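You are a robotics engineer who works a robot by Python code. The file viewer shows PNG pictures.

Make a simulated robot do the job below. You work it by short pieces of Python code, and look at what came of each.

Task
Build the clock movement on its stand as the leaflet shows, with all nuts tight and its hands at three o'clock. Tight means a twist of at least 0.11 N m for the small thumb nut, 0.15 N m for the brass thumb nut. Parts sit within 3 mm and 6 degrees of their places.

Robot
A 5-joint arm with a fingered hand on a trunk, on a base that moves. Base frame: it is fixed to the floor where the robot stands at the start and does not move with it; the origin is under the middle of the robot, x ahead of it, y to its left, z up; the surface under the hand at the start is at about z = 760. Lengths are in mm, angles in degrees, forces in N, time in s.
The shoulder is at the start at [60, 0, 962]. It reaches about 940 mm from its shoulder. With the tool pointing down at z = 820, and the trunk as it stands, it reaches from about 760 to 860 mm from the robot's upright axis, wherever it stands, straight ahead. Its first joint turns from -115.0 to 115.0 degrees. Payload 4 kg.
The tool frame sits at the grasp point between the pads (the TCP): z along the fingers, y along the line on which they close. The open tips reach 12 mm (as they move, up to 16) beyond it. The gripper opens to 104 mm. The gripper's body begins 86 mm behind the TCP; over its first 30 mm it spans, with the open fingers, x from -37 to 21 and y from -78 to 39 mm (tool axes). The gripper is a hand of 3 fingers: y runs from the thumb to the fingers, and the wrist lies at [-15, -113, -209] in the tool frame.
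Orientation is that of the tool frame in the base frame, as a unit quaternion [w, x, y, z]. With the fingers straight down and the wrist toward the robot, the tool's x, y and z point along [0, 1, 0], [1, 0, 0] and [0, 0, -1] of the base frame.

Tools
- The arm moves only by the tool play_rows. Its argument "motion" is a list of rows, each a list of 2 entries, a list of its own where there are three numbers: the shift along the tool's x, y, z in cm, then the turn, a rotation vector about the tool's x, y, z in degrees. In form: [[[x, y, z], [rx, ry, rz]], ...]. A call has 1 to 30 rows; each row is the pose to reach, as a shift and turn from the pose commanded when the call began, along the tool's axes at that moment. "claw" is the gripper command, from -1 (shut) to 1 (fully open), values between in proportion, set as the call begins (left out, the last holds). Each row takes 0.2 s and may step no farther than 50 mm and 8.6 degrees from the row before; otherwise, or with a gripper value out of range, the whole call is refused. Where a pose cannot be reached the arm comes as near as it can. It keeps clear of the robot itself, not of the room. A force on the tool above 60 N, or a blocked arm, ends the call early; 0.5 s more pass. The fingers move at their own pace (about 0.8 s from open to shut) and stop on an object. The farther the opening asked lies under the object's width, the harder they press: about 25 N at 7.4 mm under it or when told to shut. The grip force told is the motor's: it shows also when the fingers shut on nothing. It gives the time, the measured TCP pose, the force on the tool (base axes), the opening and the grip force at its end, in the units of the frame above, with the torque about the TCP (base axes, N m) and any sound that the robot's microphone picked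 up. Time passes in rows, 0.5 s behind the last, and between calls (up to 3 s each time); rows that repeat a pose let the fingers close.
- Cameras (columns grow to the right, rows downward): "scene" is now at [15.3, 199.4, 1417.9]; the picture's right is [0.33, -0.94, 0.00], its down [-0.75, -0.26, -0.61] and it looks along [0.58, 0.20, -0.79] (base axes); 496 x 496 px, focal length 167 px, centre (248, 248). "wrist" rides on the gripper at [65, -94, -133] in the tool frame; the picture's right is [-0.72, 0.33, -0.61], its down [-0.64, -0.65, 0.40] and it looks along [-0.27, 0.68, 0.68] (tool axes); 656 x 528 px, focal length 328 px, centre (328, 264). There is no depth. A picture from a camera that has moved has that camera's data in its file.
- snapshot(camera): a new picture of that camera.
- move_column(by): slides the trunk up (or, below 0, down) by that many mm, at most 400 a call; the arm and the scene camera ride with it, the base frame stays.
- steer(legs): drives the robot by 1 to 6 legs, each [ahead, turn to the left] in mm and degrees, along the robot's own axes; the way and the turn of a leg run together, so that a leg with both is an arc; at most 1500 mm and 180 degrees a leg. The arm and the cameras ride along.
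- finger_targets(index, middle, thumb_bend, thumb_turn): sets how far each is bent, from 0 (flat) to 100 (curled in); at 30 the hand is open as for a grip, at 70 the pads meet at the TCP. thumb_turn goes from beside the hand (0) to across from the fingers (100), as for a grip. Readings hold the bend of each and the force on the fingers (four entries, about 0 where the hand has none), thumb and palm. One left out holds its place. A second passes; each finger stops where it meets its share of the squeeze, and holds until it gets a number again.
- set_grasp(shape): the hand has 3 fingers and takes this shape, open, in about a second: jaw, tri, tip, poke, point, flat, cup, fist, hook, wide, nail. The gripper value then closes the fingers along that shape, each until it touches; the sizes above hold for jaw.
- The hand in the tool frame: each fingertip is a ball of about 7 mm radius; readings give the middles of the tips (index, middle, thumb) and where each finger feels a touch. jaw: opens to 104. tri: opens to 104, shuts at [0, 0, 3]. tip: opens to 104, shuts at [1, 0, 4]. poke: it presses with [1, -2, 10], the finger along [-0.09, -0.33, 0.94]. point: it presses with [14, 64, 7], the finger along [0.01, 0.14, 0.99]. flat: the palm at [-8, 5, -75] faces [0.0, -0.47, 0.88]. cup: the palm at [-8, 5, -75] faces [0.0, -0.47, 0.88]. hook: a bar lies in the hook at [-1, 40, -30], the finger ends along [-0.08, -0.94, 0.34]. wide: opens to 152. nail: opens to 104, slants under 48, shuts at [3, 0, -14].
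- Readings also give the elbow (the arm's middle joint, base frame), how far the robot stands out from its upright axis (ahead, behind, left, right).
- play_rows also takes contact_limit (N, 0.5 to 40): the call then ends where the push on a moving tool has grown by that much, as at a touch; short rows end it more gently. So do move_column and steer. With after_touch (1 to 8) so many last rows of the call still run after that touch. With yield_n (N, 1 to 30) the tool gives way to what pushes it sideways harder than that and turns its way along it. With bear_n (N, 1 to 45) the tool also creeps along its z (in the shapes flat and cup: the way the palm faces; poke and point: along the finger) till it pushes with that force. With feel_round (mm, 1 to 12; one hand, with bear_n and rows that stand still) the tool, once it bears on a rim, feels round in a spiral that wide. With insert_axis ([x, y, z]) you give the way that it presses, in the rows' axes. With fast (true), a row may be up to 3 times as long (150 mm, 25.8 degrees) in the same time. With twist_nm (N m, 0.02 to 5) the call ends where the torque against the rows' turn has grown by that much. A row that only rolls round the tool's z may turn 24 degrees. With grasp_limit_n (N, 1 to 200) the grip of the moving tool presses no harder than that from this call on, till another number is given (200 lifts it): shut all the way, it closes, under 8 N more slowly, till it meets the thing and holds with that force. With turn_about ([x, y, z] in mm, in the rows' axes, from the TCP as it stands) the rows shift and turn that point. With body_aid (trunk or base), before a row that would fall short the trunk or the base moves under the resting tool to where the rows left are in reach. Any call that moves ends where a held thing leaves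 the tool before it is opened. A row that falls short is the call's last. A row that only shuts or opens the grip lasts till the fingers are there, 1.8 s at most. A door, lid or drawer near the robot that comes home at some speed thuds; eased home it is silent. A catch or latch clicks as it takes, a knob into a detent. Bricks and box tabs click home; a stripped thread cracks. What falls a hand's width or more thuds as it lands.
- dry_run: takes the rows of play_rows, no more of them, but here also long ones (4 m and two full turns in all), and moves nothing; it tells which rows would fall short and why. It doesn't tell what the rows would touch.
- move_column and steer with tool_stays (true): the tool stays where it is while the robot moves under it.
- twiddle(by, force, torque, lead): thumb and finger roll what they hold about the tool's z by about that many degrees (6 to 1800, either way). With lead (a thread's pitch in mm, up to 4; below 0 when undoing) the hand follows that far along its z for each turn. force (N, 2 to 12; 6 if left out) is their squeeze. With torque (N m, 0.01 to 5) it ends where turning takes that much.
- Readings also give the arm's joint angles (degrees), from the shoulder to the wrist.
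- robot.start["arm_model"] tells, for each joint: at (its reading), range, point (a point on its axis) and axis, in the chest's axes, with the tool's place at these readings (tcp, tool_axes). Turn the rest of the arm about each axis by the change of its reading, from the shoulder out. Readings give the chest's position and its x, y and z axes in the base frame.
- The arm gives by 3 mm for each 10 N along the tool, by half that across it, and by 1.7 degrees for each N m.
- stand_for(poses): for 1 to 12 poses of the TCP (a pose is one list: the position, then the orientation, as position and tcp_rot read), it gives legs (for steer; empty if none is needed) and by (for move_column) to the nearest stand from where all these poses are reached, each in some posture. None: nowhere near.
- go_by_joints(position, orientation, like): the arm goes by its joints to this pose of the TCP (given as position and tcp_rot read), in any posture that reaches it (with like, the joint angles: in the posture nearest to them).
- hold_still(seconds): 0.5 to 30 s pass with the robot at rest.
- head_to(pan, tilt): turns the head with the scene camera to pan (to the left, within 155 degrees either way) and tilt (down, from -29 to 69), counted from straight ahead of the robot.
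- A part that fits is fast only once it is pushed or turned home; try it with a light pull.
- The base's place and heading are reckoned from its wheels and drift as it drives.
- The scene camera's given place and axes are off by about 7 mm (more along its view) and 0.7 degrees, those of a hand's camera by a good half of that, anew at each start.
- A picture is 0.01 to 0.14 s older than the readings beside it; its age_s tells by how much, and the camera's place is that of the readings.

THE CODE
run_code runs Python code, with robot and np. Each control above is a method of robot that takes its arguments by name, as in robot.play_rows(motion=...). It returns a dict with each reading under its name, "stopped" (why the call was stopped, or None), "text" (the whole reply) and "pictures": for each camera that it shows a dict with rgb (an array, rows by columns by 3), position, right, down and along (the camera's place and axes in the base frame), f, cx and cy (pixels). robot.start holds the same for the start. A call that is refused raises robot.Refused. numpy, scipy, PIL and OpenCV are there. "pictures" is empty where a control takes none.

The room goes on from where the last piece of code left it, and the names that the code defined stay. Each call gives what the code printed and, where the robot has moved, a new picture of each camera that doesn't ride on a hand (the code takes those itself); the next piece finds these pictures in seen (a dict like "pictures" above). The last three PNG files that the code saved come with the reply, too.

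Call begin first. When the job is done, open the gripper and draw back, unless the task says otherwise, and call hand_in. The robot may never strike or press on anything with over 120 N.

Request:
begin()

```text
The code runs in /workdir/runs/start0.
clock: 0.0
position: [563.5, 25.3, 1019.3]
tcp_rot: [-0.004, 0.705, 0.71, 0.003]
ft_force: [0.0, 0.0, 0.0]
moment: [0.02, -0.02, 0.03]
grip_width: 103.8
grip_force: 0.1
shape: jaw
bend: [30.0, 30.0, 30.0, 97.0]
finger forces: [0.0, 0.0, 0.0, 0.0, 0.0, 0.0]
fingertips: [[5.2, 58.3, 3.0], [-11.7, 59.0, 4.2], [-0.9, -58.1, 2.3]]
joint angles: [-1.0, 0.7, 0.0, 107.1, 0.0, 35.3, 0.8]
elbow: [100.4, 2.2, 1301.7]
trunk travel left (down, up): [-475.0, 515.0]
robot x, y, heading: [0.6, 0.0, 0.1]
stands out: [640.0, 286.0, 326.0, 326.0]
chest position: [0.4, 0.3, 961.7]
chest axes: [[1.0, 0.0, 0.0], [0.0, 1.0, -0.0001], [0.0, 0.0001, 1.0]]
head pan, tilt: [19.3, 52.3]
at 0 s; pictures: scene
```

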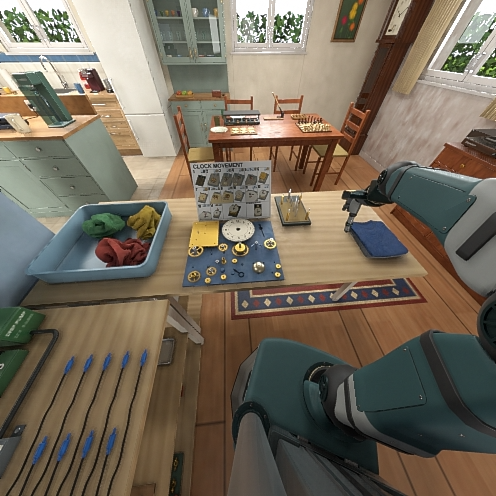

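```python
from PIL import Image
import cv2, json
print({k:v for k,v in robot.start.items() if k not in ('pictures','text')})
r=robot.snapshot(camera='wrist')
print(r['text'])
p=r['pictures']['wrist']; print({k:v for k,v in p.items() if k!='rgb'})
Image.fromarray(p['rgb']).save('w.png')
s=robot.start['pictures']['scene']
Image.fromarray(s['rgb']).crop((160,140,340,310)).resize((1080,1020),Image.LANCZOS).save('s.png')
```

```text
{'stopped': None, 'clock': 0.0, 'position': [563.5, 25.3, 1019.3], 'tcp_rot': [-0.004, 0.705, 0.71, 0.003], 'ft_force': [0.0, 0.0, 0.0], 'moment': [0.02, -0.02, 0.03], 'grip_width': 103.8, 'grip_force': 0.1, 'shape': 'jaw', 'bend': [30.0, 30.0, 30.0, 97.0], 'finger forces': [0.0, 0.0, 0.0, 0.0, 0.0, 0.0], 'fingertips': [[5.2, 58.3, 3.0], [-11.7, 59.0, 4.2], [-0.9, -58.1, 2.3]], 'joint angles': [-1.0, 0.7, 0.0, 107.1, 0.0, 35.3, 0.8], 'elbow': [100.4, 2.2, 1301.7], 'trunk travel left (down, up)': [-475.0, 515.0], 'robot x, y, heading': [0.6, 0.0, 0.1], 'stands out': [640.0, 286.0, 326.0, 326.0], 'chest position': [0.4, 0.3, 961.7], 'chest axes': [[1.0, 0.0, 0.0], [0.0, 1.0, -0.0001], [0.0, 0.0001, 1.0]], 'head pan, tilt': [19.3, 52.3], 'arm_model': {'at': [-1.04, 0.66, 0.0, 107.07, 0.0, 35.28, 0.85], 'range': [[-112.0, 112.0], [-18.0, 155.0], [0.0, 0.0], [2.0, 147.0], [0.0, 0.0], [-115.0, 115.0], [-172.0, 172.0]], 'point': [[60.0, -0.1, -99.9], [60.0, -0.1, 0.1], [61.2, -0.1, 101.9], [101.2, 0.6, 339.0], [220.7, 2.8, 340.0], [450.4, 7.0, 266.6], [492.5, 7.8, 210.7]], 'axis': [[0.0, 0.0001, -1.0], [-0.0182, 0.9998, 0.0001], [0.0, 0.0, 0.0], [-0.0182, 0.9998, 0.0001], [0.0, 0.0, 0.0], [-0.0182, 0.9998, 0.0001], [0.6017, 0.011, -0.7987]], 'slides': [False, False, False, False, False, False, False], 'tcp': [563.7, 24.7, 57.5], 'tool_axes': [[-0.0064,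 0.9999, 0.009], [1.0, 0.0064, -0.0001], [-0.0002, 0.009, -1.0]]}}
taken
{'position': array([ 469. ,   88.8, 1151.3]), 'right': array([ 0.3292, -0.7231,  0.6072]), 'down': array([-0.6488, -0.6404, -0.411 ]), 'along': array([ 0.686 , -0.2586, -0.68  ]), 'f': 327.5, 'cx': 328.0, 'cy': 264.0, 'age_s': 0.099}
at 0 s; pictures: w.png, s.png
```

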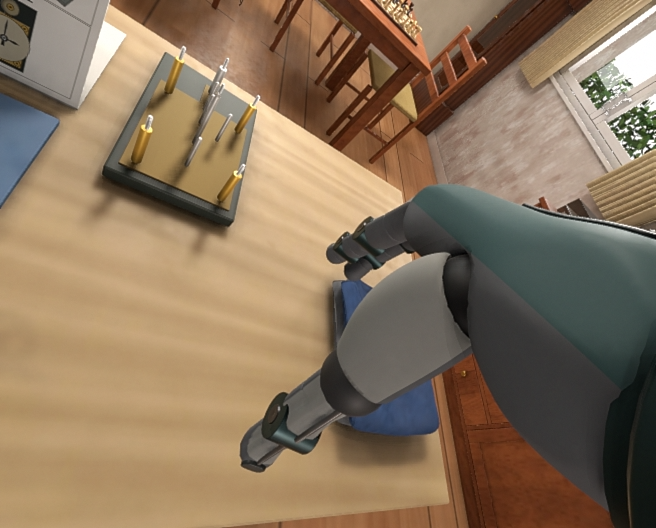

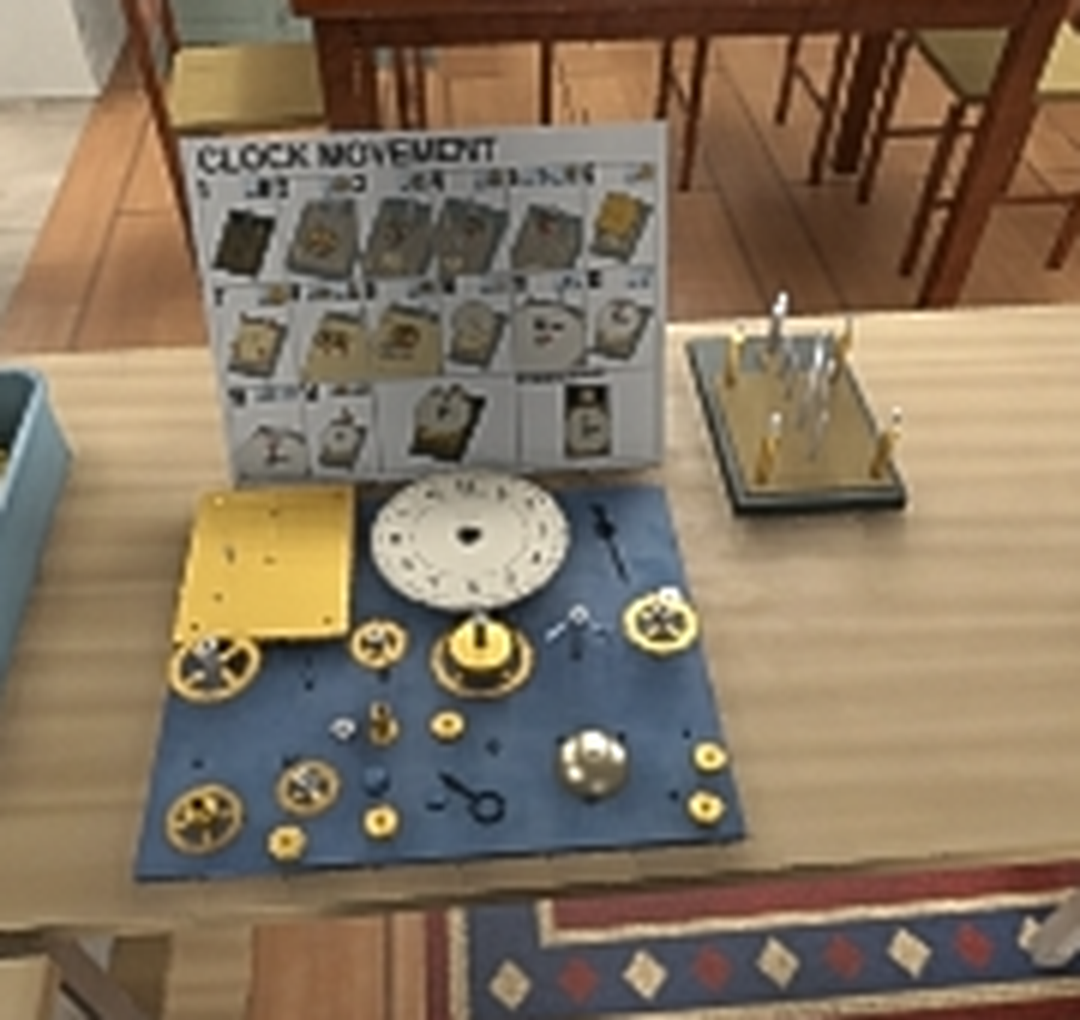

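```python
lib = r'''
import numpy as np, cv2, pickle, time
from PIL import Image, ImageDraw
from scipy.spatial.transform import Rotation as Rot
from scipy.optimize import least_squares
np.set_printoptions(precision=2,suppress=True,linewidth=160)
def q2R(q): return Rot.from_quat([q[1],q[2],q[3],q[0]]).as_matrix()
def R2q(R):
    q=Rot.from_matrix(R).as_quat(); return [float(q[3]),float(q[0]),float(q[1]),float(q[2])]
def rv(v): return Rot.from_rotvec(np.radians(v)).as_matrix()
def Rz(a): return rv([0,0,a])
AM=robot.start['arm_model']
JI=[0,1,3,5,6]
def fk_chest(q):
    R=np.eye(3);t=np.zeros(3)
    for k,i in enumerate(JI):
        a=np.array(AM['axis'][i]);a=a/np.linalg.norm(a);p=np.array(AM['point'][i])
        Ri=rv(a*(q[k]-AM['at'][i])); ti=p-Ri@p
        t=R@ti+t; R=R@Ri
    return R@np.array(AM['tcp'])+t, R@np.array(AM['tool_axes']).T
def ray(p,u,v):
    d=np.array(p['along'])+np.array(p['right'])*(u-p['cx'])/p['f']+np.array(p['down'])*(v-p['cy'])/p['f']
    return np.array(p['position']),d/np.linalg.norm(d)
def onz(p,u,v,z):
    o,d=ray(p,u,v); return o+d*(z-o[2])/d[2]
def proj(p,X):
    d=np.array(X,float)-np.array(p['position']); z=d@np.array(p['along'])
    return np.stack([p['cx']+p['f']*(d@np.array(p['right']))/z,p['cy']+p['f']*(d@np.array(p['down']))/z],-1)
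'''
open('lib1.py','w').write(lib); exec(lib)
print(fk_chest([-1.04,0.66,107.07,35.28,0.85]), q2R(robot.start['tcp_rot']))
s=robot.start['pictures']['scene']
for n,uv in dict(matFL=(183,286),matFR=(284,279),matBR=(271,221),matBL=(193,222),standFL=(282,226),standFR=(311,224),standBL=(274,197),tabFR=(428,274),tabFL=(20,305),tabBR=(372,190),t2a=(170,300),t2b=(140,490)).items(): print(n,onz(s,*uv,760))
ims=[]
for pan,tilt in [(90,60),(-60,60),(19,69),(150,60)]:
    robot.head_to(pan=pan,tilt=tilt); r=robot.snapshot(camera='scene'); ims.append(r['pictures']['scene']['rgb'])
Image.fromarray(np.vstack([np.hstack(ims[:2]),np.hstack(ims[2:])])).save('a.png')
r=robot.head_to(pan=19,tilt=52); print(r['text'])
```

```text
(array([563.7,  24.7,  57.5]), array([[-0.01,  1.  , -0.  ],
       [ 1.  ,  0.01,  0.01],
       [ 0.01, -0.  , -1.  ]])) [[-0.01  1.   -0.  ]
 [ 1.    0.01  0.01]
 [ 0.01 -0.   -1.  ]]
matFL [211.2  560.15 760.  ]
matFR [385.41 162.89 760.  ]
matBR [721.31 308.23 760.  ]
matBL [566.89 723.31 760.  ]
standFL [702.61 240.53 760.  ]
standFR [772.04  90.41 760.  ]
standBL [947.51 346.66 760.  ]
tabFR [ 621.97 -436.76  760.  ]
tabFL [ -71.34 1121.98  760.  ]
tabBR [1245.82 -264.67  760.  ]
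t2a [141.65 575.84 760.  ]
t2b [-267.77  369.1   760.  ]
clock: 11.5
position: [563.5, 25.3, 1019.3]
tcp_rot: [-0.004, 0.705, 0.71, 0.003]
ft_force: [0.0, 0.0, 0.0]
moment: [-0.04, 0.02, -0.02]
grip_width: 103.8
grip_force: 0.1
shape: jaw
bend: [30.0, 30.0, 30.0, 97.0]
finger forces: [0.0, 0.1, 0.0, 0.0, 0.1, 0.1]
fingertips: [[5.2, 58.3, 3.0], [-11.7, 59.0, 4.2], [-0.9, -58.1, 2.3]]
joint angles: [-1.0, 0.7, 0.0, 107.1, 0.0, 35.3, 0.8]
elbow: [100.4, 2.2, 1301.7]
trunk travel left (down, up): [-475.0, 515.0]
robot x, y, heading: [0.6, 0.0, 0.1]
stands out: [640.0, 286.0, 326.0, 326.0]
chest position: [0.4, 0.3, 961.7]
chest axes: [[1.0, 0.0, 0.0], [0.0, 1.0, -0.0001], [0.0, 0.0001, 1.0]]
head pan, tilt: [19.1, 52.0]
at 12 s; pictures: scene, a.png
```

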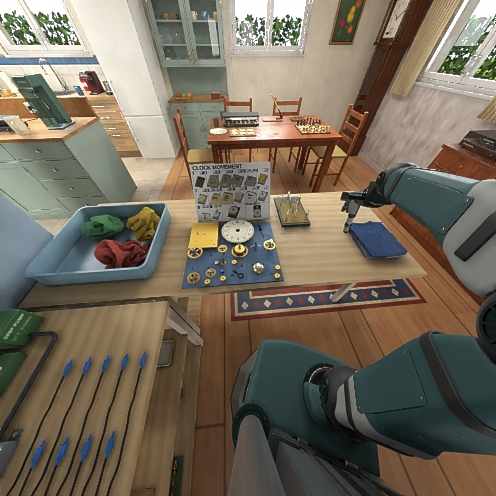

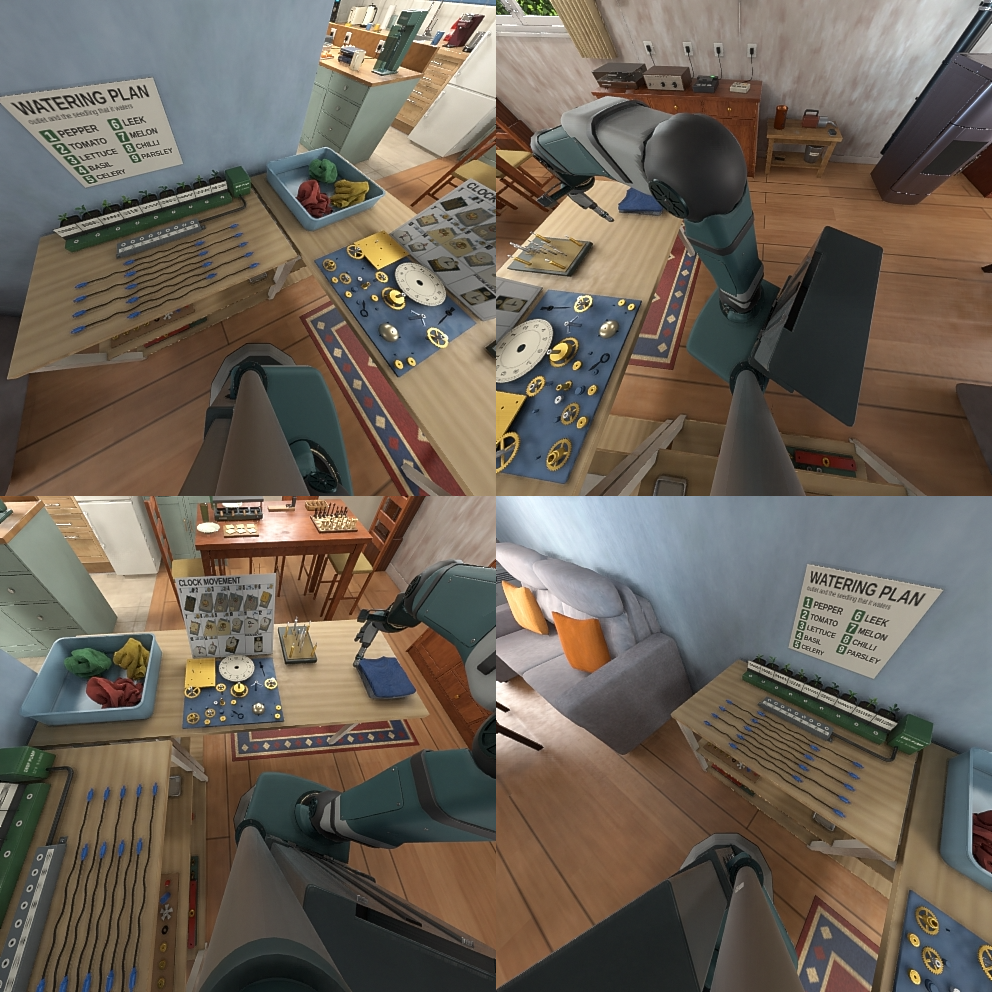

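```python
lib2 = r'''
LAST={}
LOG=[]
def upd(r):
    if 'position' in r: LAST.clear(); LAST.update({k:v for k,v in r.items() if k!='pictures'})
    return r
def cur(): return np.array(LAST['position'],float), q2R(LAST['tcp_rot'])
def chest(): return np.array(LAST['chest position'],float), np.array(LAST['chest axes'],float).T
def jq(): return np.array([LAST['joint angles'][i] for i in JI],float)
def fk(q,ch=None):
    c,C=ch or chest(); p,R=fk_chest(q); return c+C@p, C@R
LO=np.array([-112,-18,2,-115,-172.]);HI=np.array([112,155,147,115,172.])
def ik(pos,zdir=(0,0,-1),q0=None,ch=None,vtool=(0,0,1)):
    zdir=np.array(zdir,float); zdir/=np.linalg.norm(zdir); vt=np.array(vtool,float); vt/=np.linalg.norm(vt)
    q0=np.clip(jq() if q0 is None else np.array(q0,float),LO+.01,HI-.01)
    def f(q):
        p,R=fk(q,ch); return np.r_[p-pos,300*(R@vt-zdir)]
    s=least_squares(f,q0,bounds=(LO,HI)); return s.x,np.linalg.norm(s.fun)
def brief(r):
    R=q2R(r['tcp_rot'])
    print('t%.0f pos'%r['clock'],r['position'],'yaw %.1f'%np.degrees(np.arctan2(R[1,1],R[0,1])),'z',R[:,2].round(3).tolist(),'F',r['ft_force'],'M',r['moment'],'w',r['grip_width'],'gf',r['grip_force'],'stop',r['stopped'], {k:v for k,v in r.items() if k not in robot.start and k not in ('text','pictures')})
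'''
open('lib2.py','w').write(lib2); exec(lib2)
upd(r)
p0,R0=cur()
def rowto(p,R,base=None):
    p0,R0=base or cur()
    return [(R0.T@(np.array(p)-p0)/10).tolist(), np.degrees(Rot.from_matrix(R0.T@R).as_rotvec()).tolist()]
for P in [(560,25,820),(450,25,820),(350,25,820),(400,400,780),(300,550,780),(600,600,780),(820,220,800)]:
    q,e=ik(np.array(P,float)); print(P,q,e)
    d=robot.dry_run(motion=[rowto(*fk(q))]); print(d['text'])
```

```text
(560, 25, 820) [ -1.11  16.17 123.93   2.91   0.  ] 0.01215725379021562
every row is in reach
fingertips at the last pose, as now bent (base frame): [[618.0, 31.0, 817.0], [620.0, 14.0, 816.0], [501.0, 23.0, 818.0]]
(450, 25, 820) [ -1.42   1.26 144.21  -2.46   0.  ] 0.012157253790232511
every row is in reach
fingertips at the last pose, as now bent (base frame): [[508.0, 32.0, 817.0], [510.0, 15.0, 816.0], [392.0, 23.0, 818.0]]
(350, 25, 820) [ -2.48  -8.05 147.    11.46  -1.6 ] 62.428114560927675
every row is in reach
fingertips at the last pose, as now bent (base frame): [[452.0, 38.0, 827.0], [454.0, 21.0, 826.0], [337.0, 24.0, 843.0]]
(400, 400, 780) [-48.    24.32 120.02  -1.34   0.  ] 0.0121572537902015
every row is in reach
fingertips at the last pose, as now bent (base frame): [[435.0, 447.0, 777.0], [448.0, 436.0, 776.0], [361.0, 356.0, 778.0]]
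(300, 550, 780) [-65.01  33.42 103.87   5.72   0.  ] 0.012157253790317027
would fall short: row 1 (row 1: the arm can't take that pose from this posture; short by 297.0 mm and 29.0 degrees; another posture of the arm reaches the last pose; with body_aid the robot looks for a place from which the rows are in reach)
fingertips at the last pose, as now bent (base frame): [[320.0, 605.0, 776.0], [336.0, 598.0, 775.0], [276.0, 496.0, 777.0]]
(600, 600, 780) [-46.95  74.95  25.04  43.02   0.  ] 0.012157253790214675
would fall short: row 1 (row 1: the arm can't take that pose from this posture; short by 519.0 mm and 38.0 degrees; another posture of the arm reaches the last pose; with body_aid the robot looks for a place from which the rows are in reach)
fingertips at the last pose, as now bent (base frame): [[636.0, 646.0, 777.0], [649.0, 635.0, 776.0], [561.0, 556.0, 778.0]]
(820, 220, 800) [-15.04  65.93  39.27  37.81   0.  ] 0.012157253790001658
every row is in reach
fingertips at the last pose, as now bent (base frame): [[875.0, 240.0, 797.0], [880.0, 224.0, 796.0], [764.0, 204.0, 798.0]]
at 12 s; pictures: scene
```

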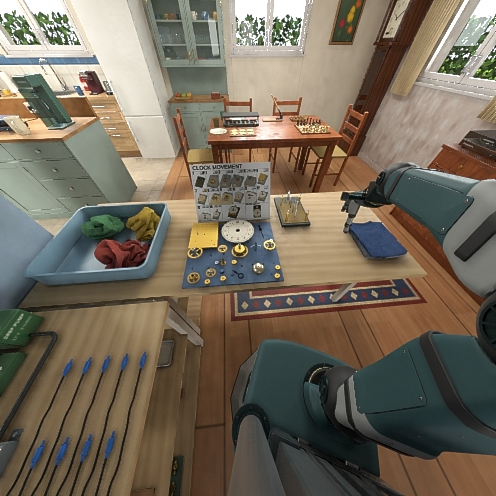

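```python
lib3 = r'''
CMD={'p':None}
PICS={}
def cmdpose():
    return (CMD['p'],CMD['R']) if CMD['p'] is not None else cur()
def play(poses,**kw):
    b=cmdpose()
    rows=[rowto(p,R,b) for p,R in poses]
    r=upd(robot.play_rows(motion=rows,**kw))
    if r['stopped'] or any(k in kw for k in ('bear_n','yield_n','feel_round')) or 'short' in r['text']:
        CMD['p']=None
    else:
        CMD['p'],CMD['R']=np.array(poses[-1][0],float),poses[-1][1]
    LOG.append(r['text'])
    return r
def runposes(poses,**kw):
    r=None
    for i in range(0,len(poses),30):
        r=play(poses[i:i+30],**kw)
        if r['stopped']: print('STOPPED',r['stopped']); break
    return r
def gojoint(q1,step=25,astep=4.5,**kw):
    q0=jq(); q1=np.array(q1,float)
    N=40; P=[fk(q0+(q1-q0)*i/N) for i in range(N+1)]
    dm=max(np.linalg.norm(P[i+1][0]-P[i][0]) for i in range(N))*N
    am=max(np.degrees(Rot.from_matrix(P[i+1][1]@P[i][1].T).magnitude()) for i in range(N))*N
    n=int(max(1,np.ceil(dm/step),np.ceil(am/astep)))
    return runposes([fk(q0+(q1-q0)*i/n) for i in range(1,n+1)],**kw)
def line(p1,zdir=(0,0,-1),step=25,astep=4.5):
    p0,R0=cmdpose(); p1=np.array(p1,float); z0=R0[:,2]; z1=np.array(zdir,float); z1/=np.linalg.norm(z1)
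    q1,e=ik(p1,z1)
    if e>0.5: raise Exception('unreachable %s %s %.1f'%(p1,q1,e))
    a=np.degrees(Rot.from_matrix(fk(q1)[1]@R0.T).magnitude())
    n=int(max(1,np.ceil(np.linalg.norm(p1-p0)/step),np.ceil(a*1.15/astep)))
    out=[];q=jq()
    for i in range(1,n+1):
        p=p0+(p1-p0)*i/n
        q,e=ik(p,z0+(z1-z0)*i/n,q0=q)
        if e>3: raise Exception('path unreachable %s %.1f'%(p,e))
        out.append((p,fk(q)[1]))
    return out
def goto(p1,zdir=(0,0,-1),step=25,quiet=False,**kw):
    r=runposes(line(p1,zdir,step),**kw)
    if not quiet: brief(r)
    return r
def snap(name,cam='wrist',save=True):
    r=robot.snapshot(camera=cam); p=dict(r['pictures'][cam]); p['state']=dict(LAST); p['state'].pop('text',None)
    PICS[name]=p
    pickle.dump(p,open('pic_%s.pkl'%name,'wb'))
    if save: Image.fromarray(p['rgb']).save(name+'.png')
    return p
def planeview(p,o,eu,ev,w,h,s,interp=cv2.INTER_CUBIC):
    # picture of plane: origin o at image centre, eu right, ev down, w x h mm, s px/mm
    us=(np.arange(int(w*s))+.5)/s-w/2; vs=(np.arange(int(h*s))+.5)/s-h/2
    X=np.array(o,float)+us[None,:,None]*np.array(eu,float)+vs[:,None,None]*np.array(ev,float)
    uv=proj(p,X).astype(np.float32)-0.5
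    bad=((X-np.array(p['position']))@np.array(p['along']))<1
    uv[bad]=-10
    return cv2.remap(p['rgb'],uv[...,0],uv[...,1],interp)
'''
open('lib3.py','w').write(lib3); exec(lib3)
r=goto([560,250,1030],claw=-0.7)
snap('v0')
r=goto([520,420,1010])
print(r['text'])
snap('v1');
```

```text
t14 pos [559.5, 247.3, 1030.2] yaw 24.9 z [-0.002, -0.003, -1.0] F [-0.3, 0.0, 0.1] M [0.02, 0.04, 0.01] w 16.0 gf 0.1 stop None {"joints allow a turn about the tool's z of": [0.0, 0.0]}
t16 pos [521.9, 420.6, 1009.2] yaw 41.2 z [-0.002, -0.004, -1.0] F [0.2, -0.8, 0.8] M [0.0, 0.01, 0.0] w 16.4 gf 0.0 stop None {"joints allow a turn about the tool's z of": [0.0, 0.0]}
clock: 15.9
position: [521.9, 420.6, 1009.2]
tcp_rot: [0.0, 0.413, 0.911, -0.002]
ft_force: [0.2, -0.8, 0.8]
moment: [0.0, 0.01, 0.0]
grip_width: 16.4
grip_force: 0.0
shape: jaw
bend: [65.0, 65.0, 64.0, 100.0]
finger forces: [0.0, 0.0, 0.0, 0.1, 0.0, 0.1]
fingertips: [[6.2, 14.0, 3.7], [-10.9, 13.8, 2.3], [-0.1, -15.8, 3.2]]
joint angles: [-40.9, 21.2, 0.0, 82.2, 0.0, 39.8, -0.2]
elbow: [177.6, 102.5, 1265.1]
joints allow a turn about the tool's z of: [0.0, 0.0]
trunk travel left (down, up): [-475.0, 515.0]
robot x, y, heading: [0.6, 0.0, 0.1]
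stands out: [575.0, 286.0, 462.0, 326.0]
chest position: [0.4, 0.2, 961.7]
chest axes: [[1.0, 0.0, 0.0], [0.0, 1.0, 0.0001], [0.0, -0.0001, 1.0]]
head pan, tilt: [19.1, 52.0]
at 16 s; pictures: scene, v0.png, v1.png
```

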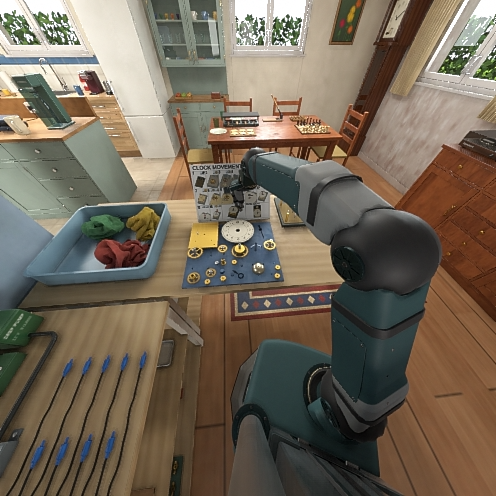

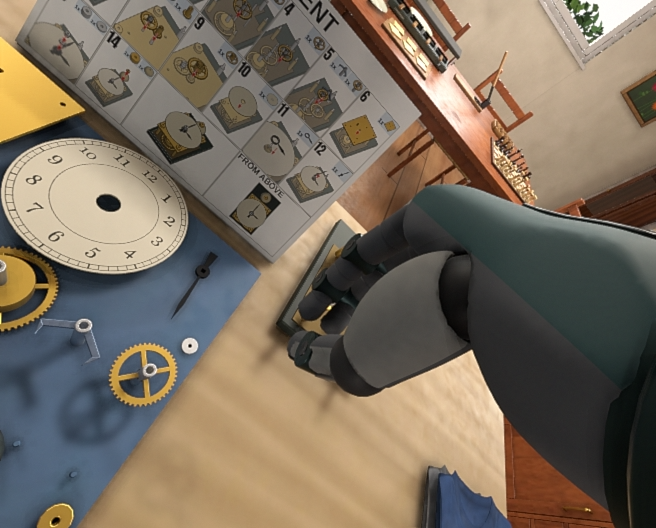

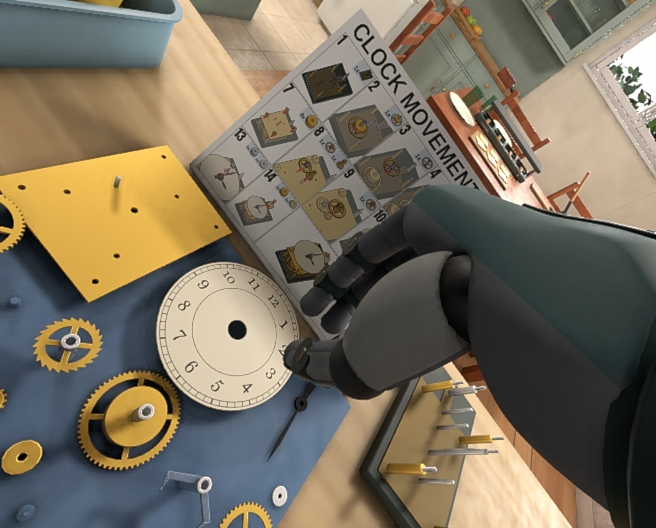

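```python
def tri(obs):
    A=np.zeros((3,3));b=np.zeros(3)
    for p,u,v in obs:
        p=PICS[p] if isinstance(p,str) else p
        o,d=ray(p,u,v); M=np.eye(3)-np.outer(d,d); A+=M;b+=M@o
    X=np.linalg.solve(A,b)
    return X,[ (proj(PICS[p] if isinstance(p,str) else p,X)-[u,v]).round(1).tolist() for p,u,v in obs]
print(tri([('v0',17,40),('v1',190,165)]))
print(tri([('v0',421,115),(s,271,160.5)]))
print(tri([('v1',361,9),(s,190,163)]))
print(tri([('v0',273,262),(s,271,217.5)]))
print('dial',tri([('v0',108,203),('v1',237,329)]))
print('mat corner',tri([('v0',261,274),('v1',351,405)]))
print('anchor',tri([('v0',84,325),('v1',205,484)]))
print('washer',tri([('v0',190,346),('v1',280,495)]))
print('hand',tri([('v0',202,272),('v1',302,404)]))
print(onz(PICS['v0'],273,262,760),onz(PICS['v0'],17,40,760))
```

```text
(array([595.55, 706.49, 770.62]), [[-2.3, 1.7], [2.2, -1.1]])
(array([ 791.58,  360.5 , 1057.19]), [[0.5, 0.3], [-0.1, 0.1]])
(array([ 698.55,  737.21, 1029.7 ]), [[-1.1, 0.0], [0.1, -0.2]])
(array([830.4 , 338.23, 689.32]), [[2.3, 4.9], [-1.5, -0.5]])
dial (array([587.55, 465.18, 791.89]), [[-1.2, 0.9], [1.3, -0.8]])
mat corner (array([742.09, 326.47, 760.  ]), [[-0.3, 0.3], [0.4, -0.3]])
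anchor (array([509.48, 340.69, 821.62]), [[-1.6, 1.2], [1.6, -1.3]])
washer (array([597.35, 283.  , 769.22]), [[-0.8, 0.8], [0.9, -0.9]])
hand (array([653.65, 358.35, 774.25]), [[-0.5, 0.5], [0.6, -0.4]])
[774.32 336.12 760.  ] [602.9  721.57 760.  ]
at 16 s; pictures: none, as the robot has not moved
```

```python
def leaf(x):
    o=np.array([x[0],x[1],x[2]]); a=np.radians(x[3]); t=np.radians(x[4])
    fw=np.array([np.cos(a),np.sin(a),0]); ri=np.array([np.sin(a),-np.cos(a),0]); up=fw*np.sin(t)+np.array([0,0,np.cos(t)])
    return o,ri,up,x[5],x[6]
def f(x):
    o,ri,up,w,h=leaf(x)
    C=dict(BL=o-ri*w/2,BR=o+ri*w/2,TL=o-ri*w/2+up*h,TR=o+ri*w/2+up*h)
    ob=[('BL','v0',17,40),('BL','v1',190,165),('TR','v0',421,115),('BR','v0',273,262),('TL','v1',361,9)]
    r=[proj(PICS[p],C[c])-[u,v] for c,p,u,v in ob]
    r+=[proj(s,C['TL'])-[190,163],proj(s,C['TR'])-[271,160.5],proj(s,C['BR'])-[271,217.5],[(x[2]-762)/3,0]]
    return np.concatenate(r)
S=least_squares(f,[690,520,762,24,20,420,297]); print(S.x,S.fun)
LO_,Lri,Lup,Lw,Lh=leaf(S.x); Ln=np.cross(Lri,Lup); print(Ln)
Lc=LO_+Lup*Lh/2
Image.fromarray(planeview(PICS['v0'],Lc,Lri,-Lup,440,320,2.5)).save('a.png')
```

```text
[683.6  522.08 765.29  24.25  29.44 415.64 292.69] [-1.18  2.38  2.06 -1.6  -2.23  1.31  0.35  1.66  0.59 -0.81 -1.89 -2.13 -1.47 -2.86 -1.89 -3.43  1.1   0.  ]
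[-0.79 -0.36  0.49]
at 16 s; pictures: a.png
```

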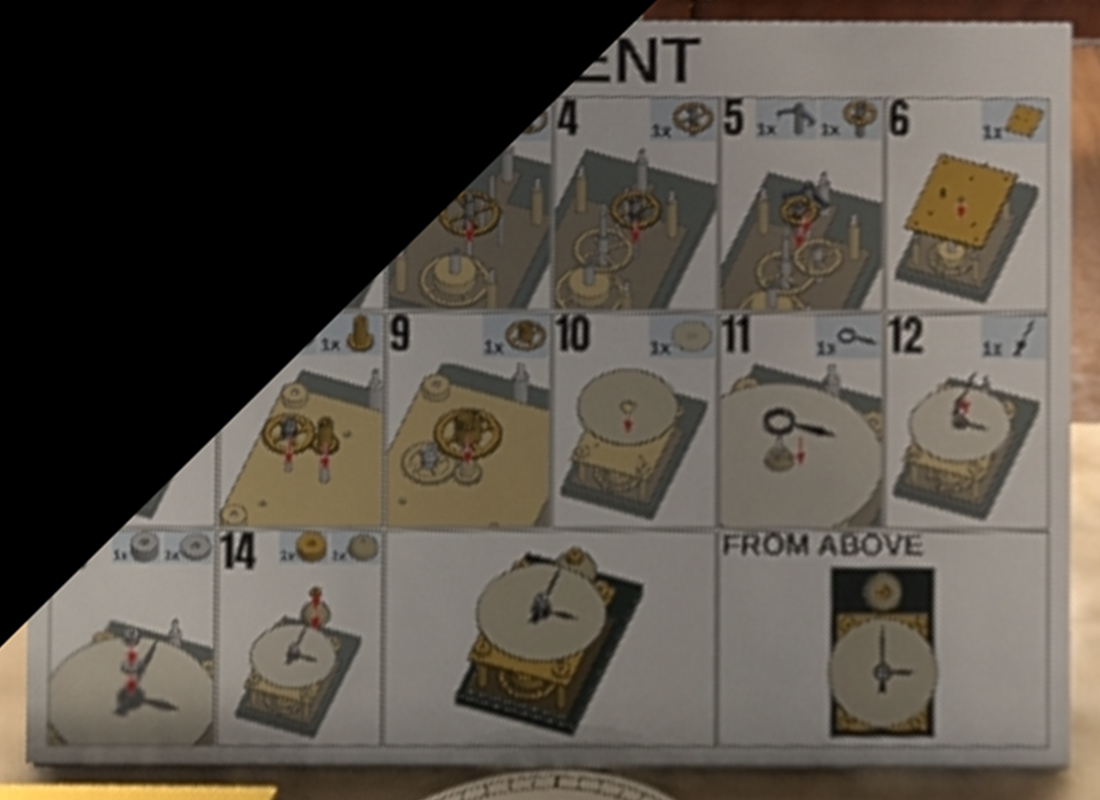

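```python
p=PICS['v1']; Rt=q2R(p['state']['tcp_rot']); Pt=np.array(p['state']['position'])
CAMt=Rt.T@(p['position']-Pt); CAMR=Rt.T@np.array([p['right'],p['down'],p['along']]).T
print(CAMt,CAMR.round(4).tolist())
def campred(P,R):
    C=R@CAMR; return dict(position=P+R@CAMt,right=C[:,0],down=C[:,1],along=C[:,2],f=327.5,cx=328.,cy=264.)
HP=np.array([[x,y,z] for x in (-30,26) for y,z in [(-25,12),(25,12),(50,-30),(50,-86),(45,-116),(-58,-40),(-78,-86),(-78,-116)]]+[[65+a,-94+b,-133+c] for a in(-25,25) for b in (-25,25) for c in (-25,25)]+[[-15+a,-113+b,-209+c] for a in(-50,50) for b in (-50,50) for c in (-50,50)],float)
def viewplan(T,half=(70,45),q0=None):
    cs=[T+Lri*a*half[0]+Lup*b*half[1] for a in(-1,1) for b in (-1,1)]
    def cost(q):
        P,R=fk(q); c=campred(P,R); H=P+HP@R.T
        dl=((H-Lc)@Ln); hz=H[:,2]
        uv=proj(c,np.array(cs))
        e=np.r_[np.maximum(0,48-dl.min())*3,np.maximum(0,880-hz.min())*3,np.maximum(0,12-uv[:,0]),np.maximum(0,12-uv[:,1]),np.maximum(0,uv[:,1]-516),
                np.maximum(0,np.minimum(uv[:,0]-275,(uv[:,0]+uv[:,1]-570)/1.4)), q[4]*0.02]
        u0=proj(c,T); J=np.array([proj(c,T+Lri)-u0,proj(c,T+Lup)-u0]); sv=np.linalg.svd(J)[1]
        return np.r_[e,40/sv[1],20/sv[0]]
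    S=least_squares(cost,jq() if q0 is None else q0,bounds=(LO+3,HI-3))
    return S.x,40/S.fun[-2],S.fun[:2]
plans=[]
for b in (75,0,-80):
  for a in (-133,0,133):
    q,sv,e=viewplan(Lc+Lri*a+Lup*(b-10)); plans.append((a,b,q)); print(a,b,q,sv,e,fk(q)[0],fk(q)[1][:,2])
```

```text
[  65.61  -95.17 -131.06] [[-0.719, -0.6399, -0.2711], [0.3254, -0.6547, 0.6824], [-0.6141, 0.4024, 0.6789]]
-133 75 [-41.54  72.01  12.29  59.3   57.13] 1.6813634278939773 [0.01 0.95] [647.44 570.96 910.36] [-0.18  0.52 -0.84]
0 75 [-34.57  70.29  12.3   67.94  58.13] 1.8208095170894047 [0.66 0.  ] [689.06 479.54 916.29] [-0.19  0.49 -0.85]
133 75 [-25.85  69.45  12.3   71.67  53.2 ] 1.8855082673843437 [0.63 0.  ] [740.36 371.15 919.42] [-0.18  0.45 -0.88]
-133 0 [-37.01  58.36  39.52  42.26  25.54] 1.4419506272629872 [0.64 0.66] [678.87 502.61 899.61] [-0.08  0.26 -0.96]
0 0 [-29.17  52.78  49.52  38.65  21.79] 1.5362132955375813 [0.59 0.53] [723.4  401.4  898.51] [-0.05  0.23 -0.97]
133 0 [-21.36  43.33  81.51 -22.05  43.7 ] 1.6065423607667944 [0.63 0.  ] [791.37 323.9  944.39] [ 0.48  0.64 -0.6 ]
-133 -80 [-47.24  55.52  59.54 -13.85 -35.46] 1.7695202832803671 [0.5  0.25] [651.32 627.22 924.49] [ 0.72  0.27 -0.64]
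0 -80 [-39.89  48.19  72.34 -17.66 -40.73] 1.8182068533547202 [0.55 0.19] [699.8  519.43 924.25] [ 0.77  0.13 -0.62]
133 -80 [-26.18  42.25  82.31 -20.79 -50.82] 1.7645606449201179 [0.63 0.18] [776.87 332.56 928.6 ] [ 0.82 -0.12 -0.56]
at 16 s; pictures: none, as the robot has not moved
```

```python
def clear(q0,q1):
    m=1e9;mz=1e9
    for t in np.linspace(0,1,20):
        P,R=fk(q0+(q1-q0)*t); H=P+HP@R.T
        m=min(m,((H-Lc)@Ln).min()); mz=min(mz,H[:,2].min())
    return m,mz
outs=[]
for k in [0,1,2]:
    a,b,q=plans[k]
    c=clear(jq(),q); print(c)
    if c[0]<35 or c[1]<865: break
    r=gojoint(q); brief(r)
    if r['stopped']: break
    robot.hold_still(seconds=0.5)
    p=snap('L%d'%k,save=False)
    Image.fromarray(planeview(p,Lc+Lri*a+Lup*(b-15),Lri,-Lup,170,130,7)).save('L%d.png'%k)
```

```text
(np.float64(47.99633560483481), np.float64(879.6829303168645))
t19 pos [650.0, 569.4, 909.9] yaw -1.8 z [-0.177, 0.516, -0.838] F [-0.6, -0.1, -0.2] M [-0.03, 0.02, 0.03] w 16.4 gf 0.0 stop None {"joints allow a turn about the tool's z of": [0.0, 0.0]}
(np.float64(45.827652432218585), np.float64(878.6950576009444))
t21 pos [687.2, 479.0, 917.0] yaw -11.0 z [-0.193, 0.489, -0.851] F [-0.2, -0.4, -0.5] M [0.04, 0.01, 0.0] w 16.4 gf 0.1 stop None {"joints allow a turn about the tool's z of": [0.0, 0.0]}
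(np.float64(45.74124013171301), np.float64(884.299548494198))
t23 pos [739.5, 370.3, 918.4] yaw -16.6 z [-0.179, 0.447, -0.877] F [-0.3, -0.2, 0.1] M [0.03, -0.03, 0.02] w 16.4 gf 0.1 stop None {"joints allow a turn about the tool's z of": [0.0, 0.0]}
at 23 s; pictures: scene, L0.png, L1.png, L2.png
```

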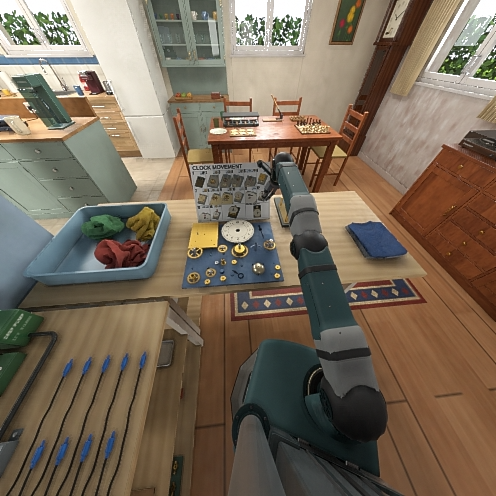

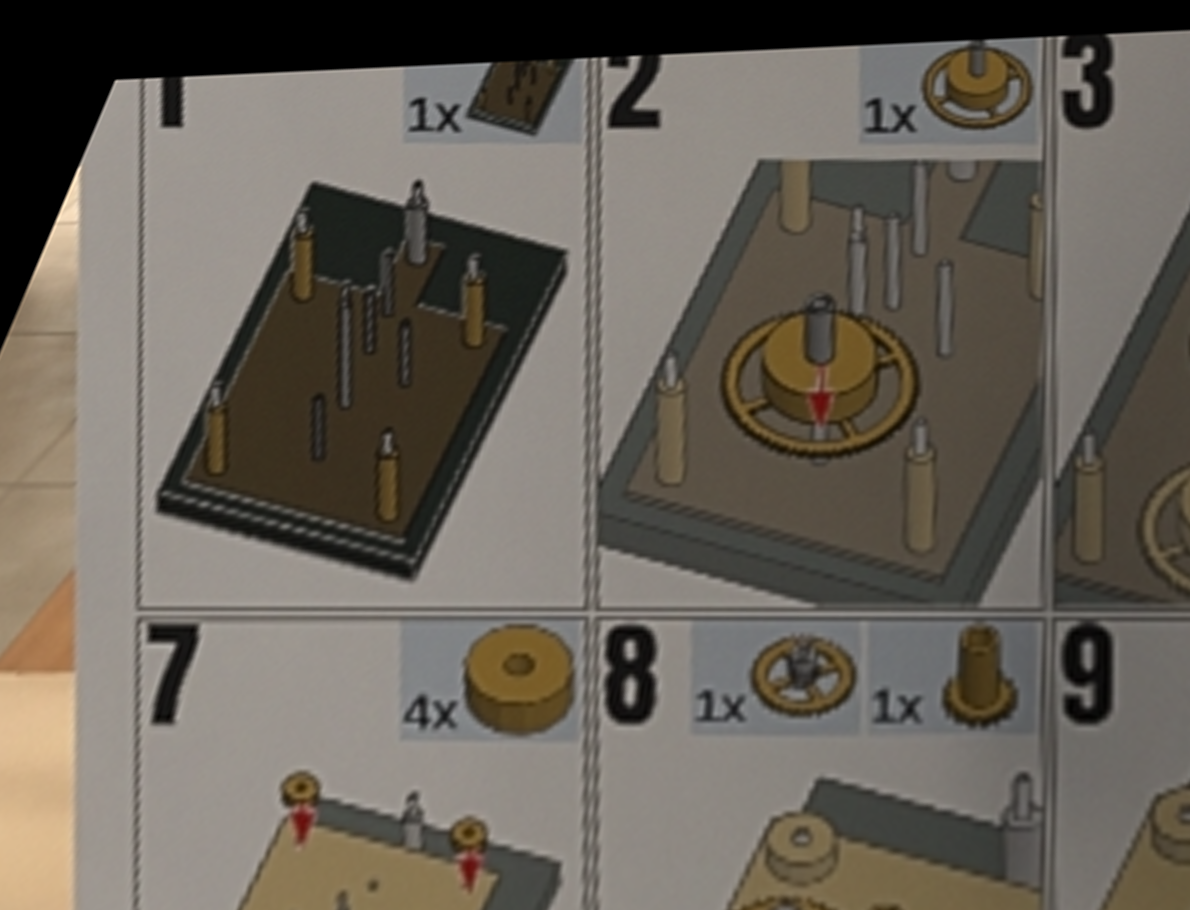

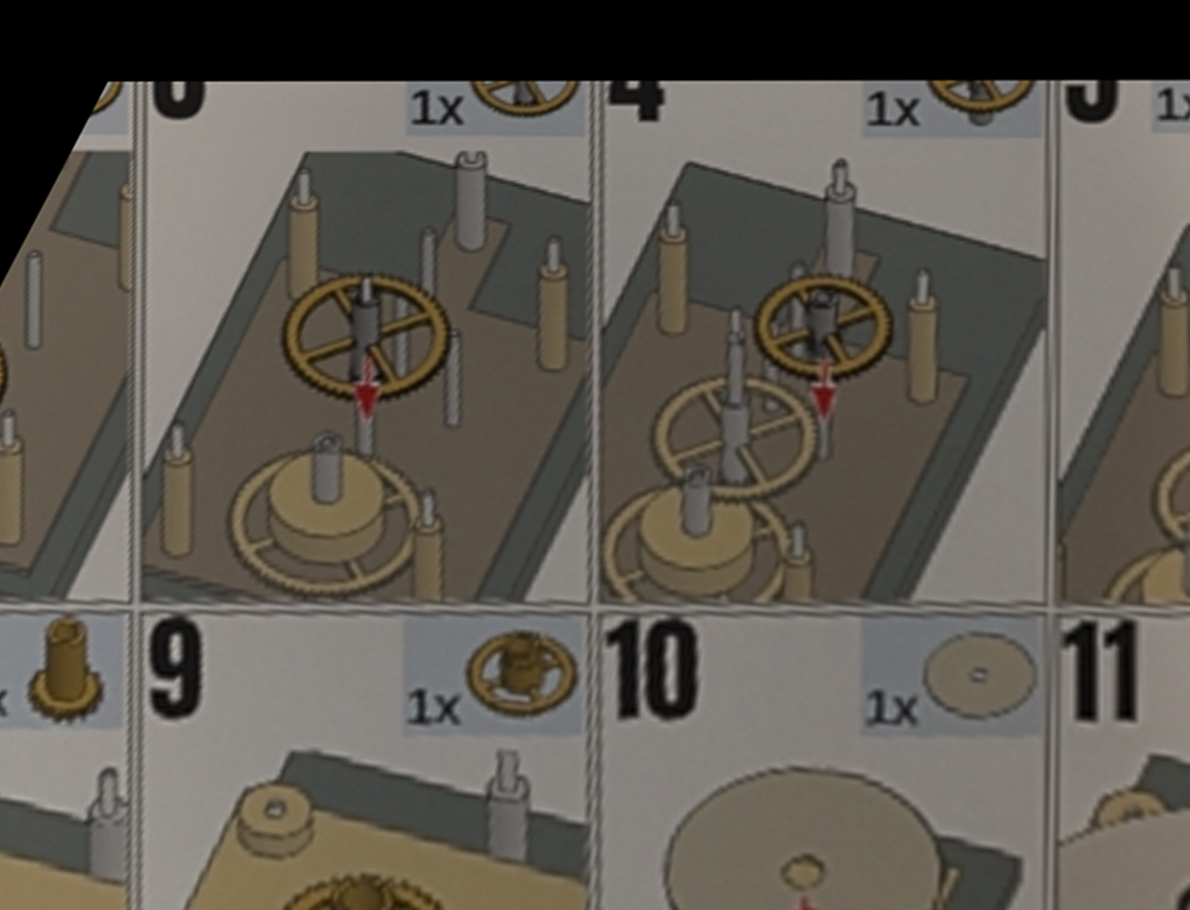

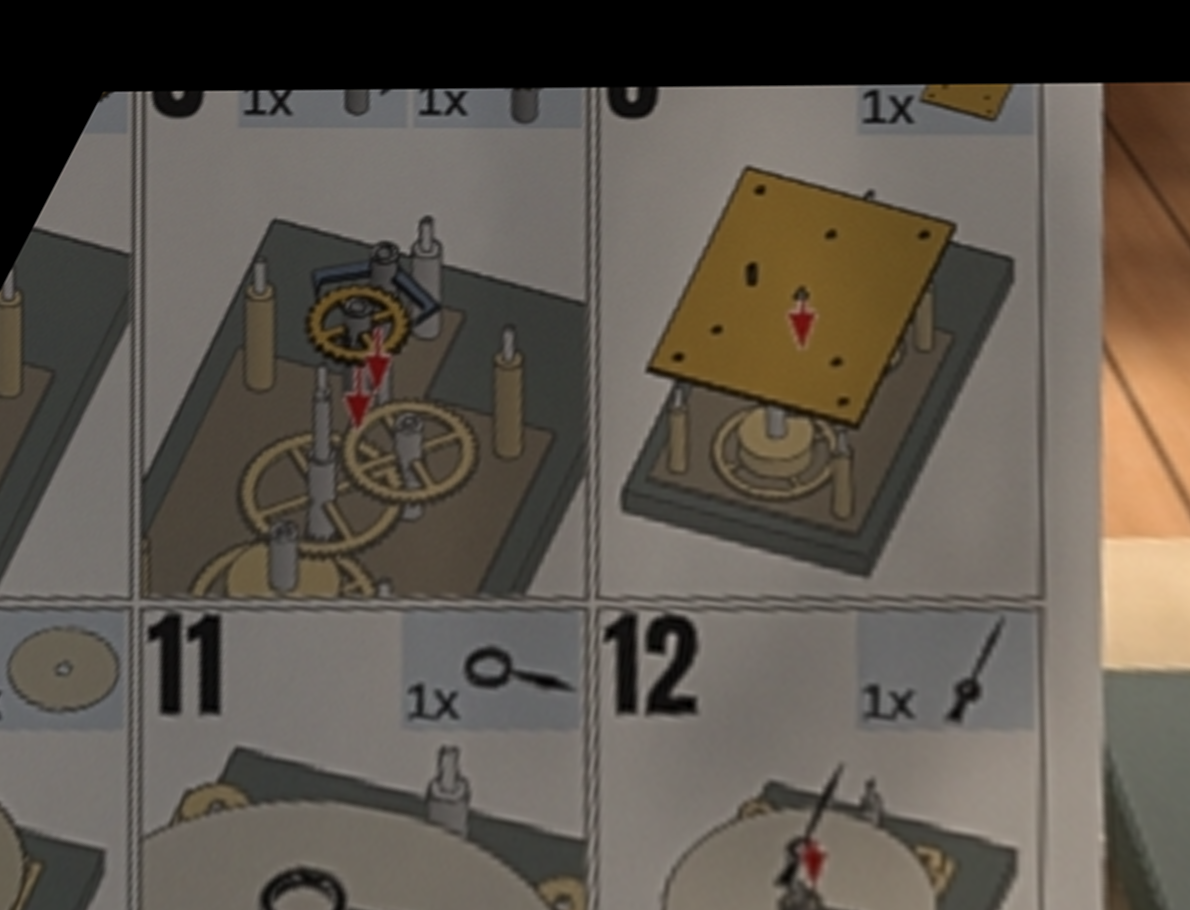

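```python
for k in [0,1,2]:
    a,b,q=plans[k]
    Image.fromarray(planeview(PICS['L%d'%k],Lc+Lri*a+Lup*(-55),Lri,-Lup,170,185,5.5)).save('L%d.png'%k)
```

```text
at 23 s; pictures: L0.png, L1.png, L2.png
```

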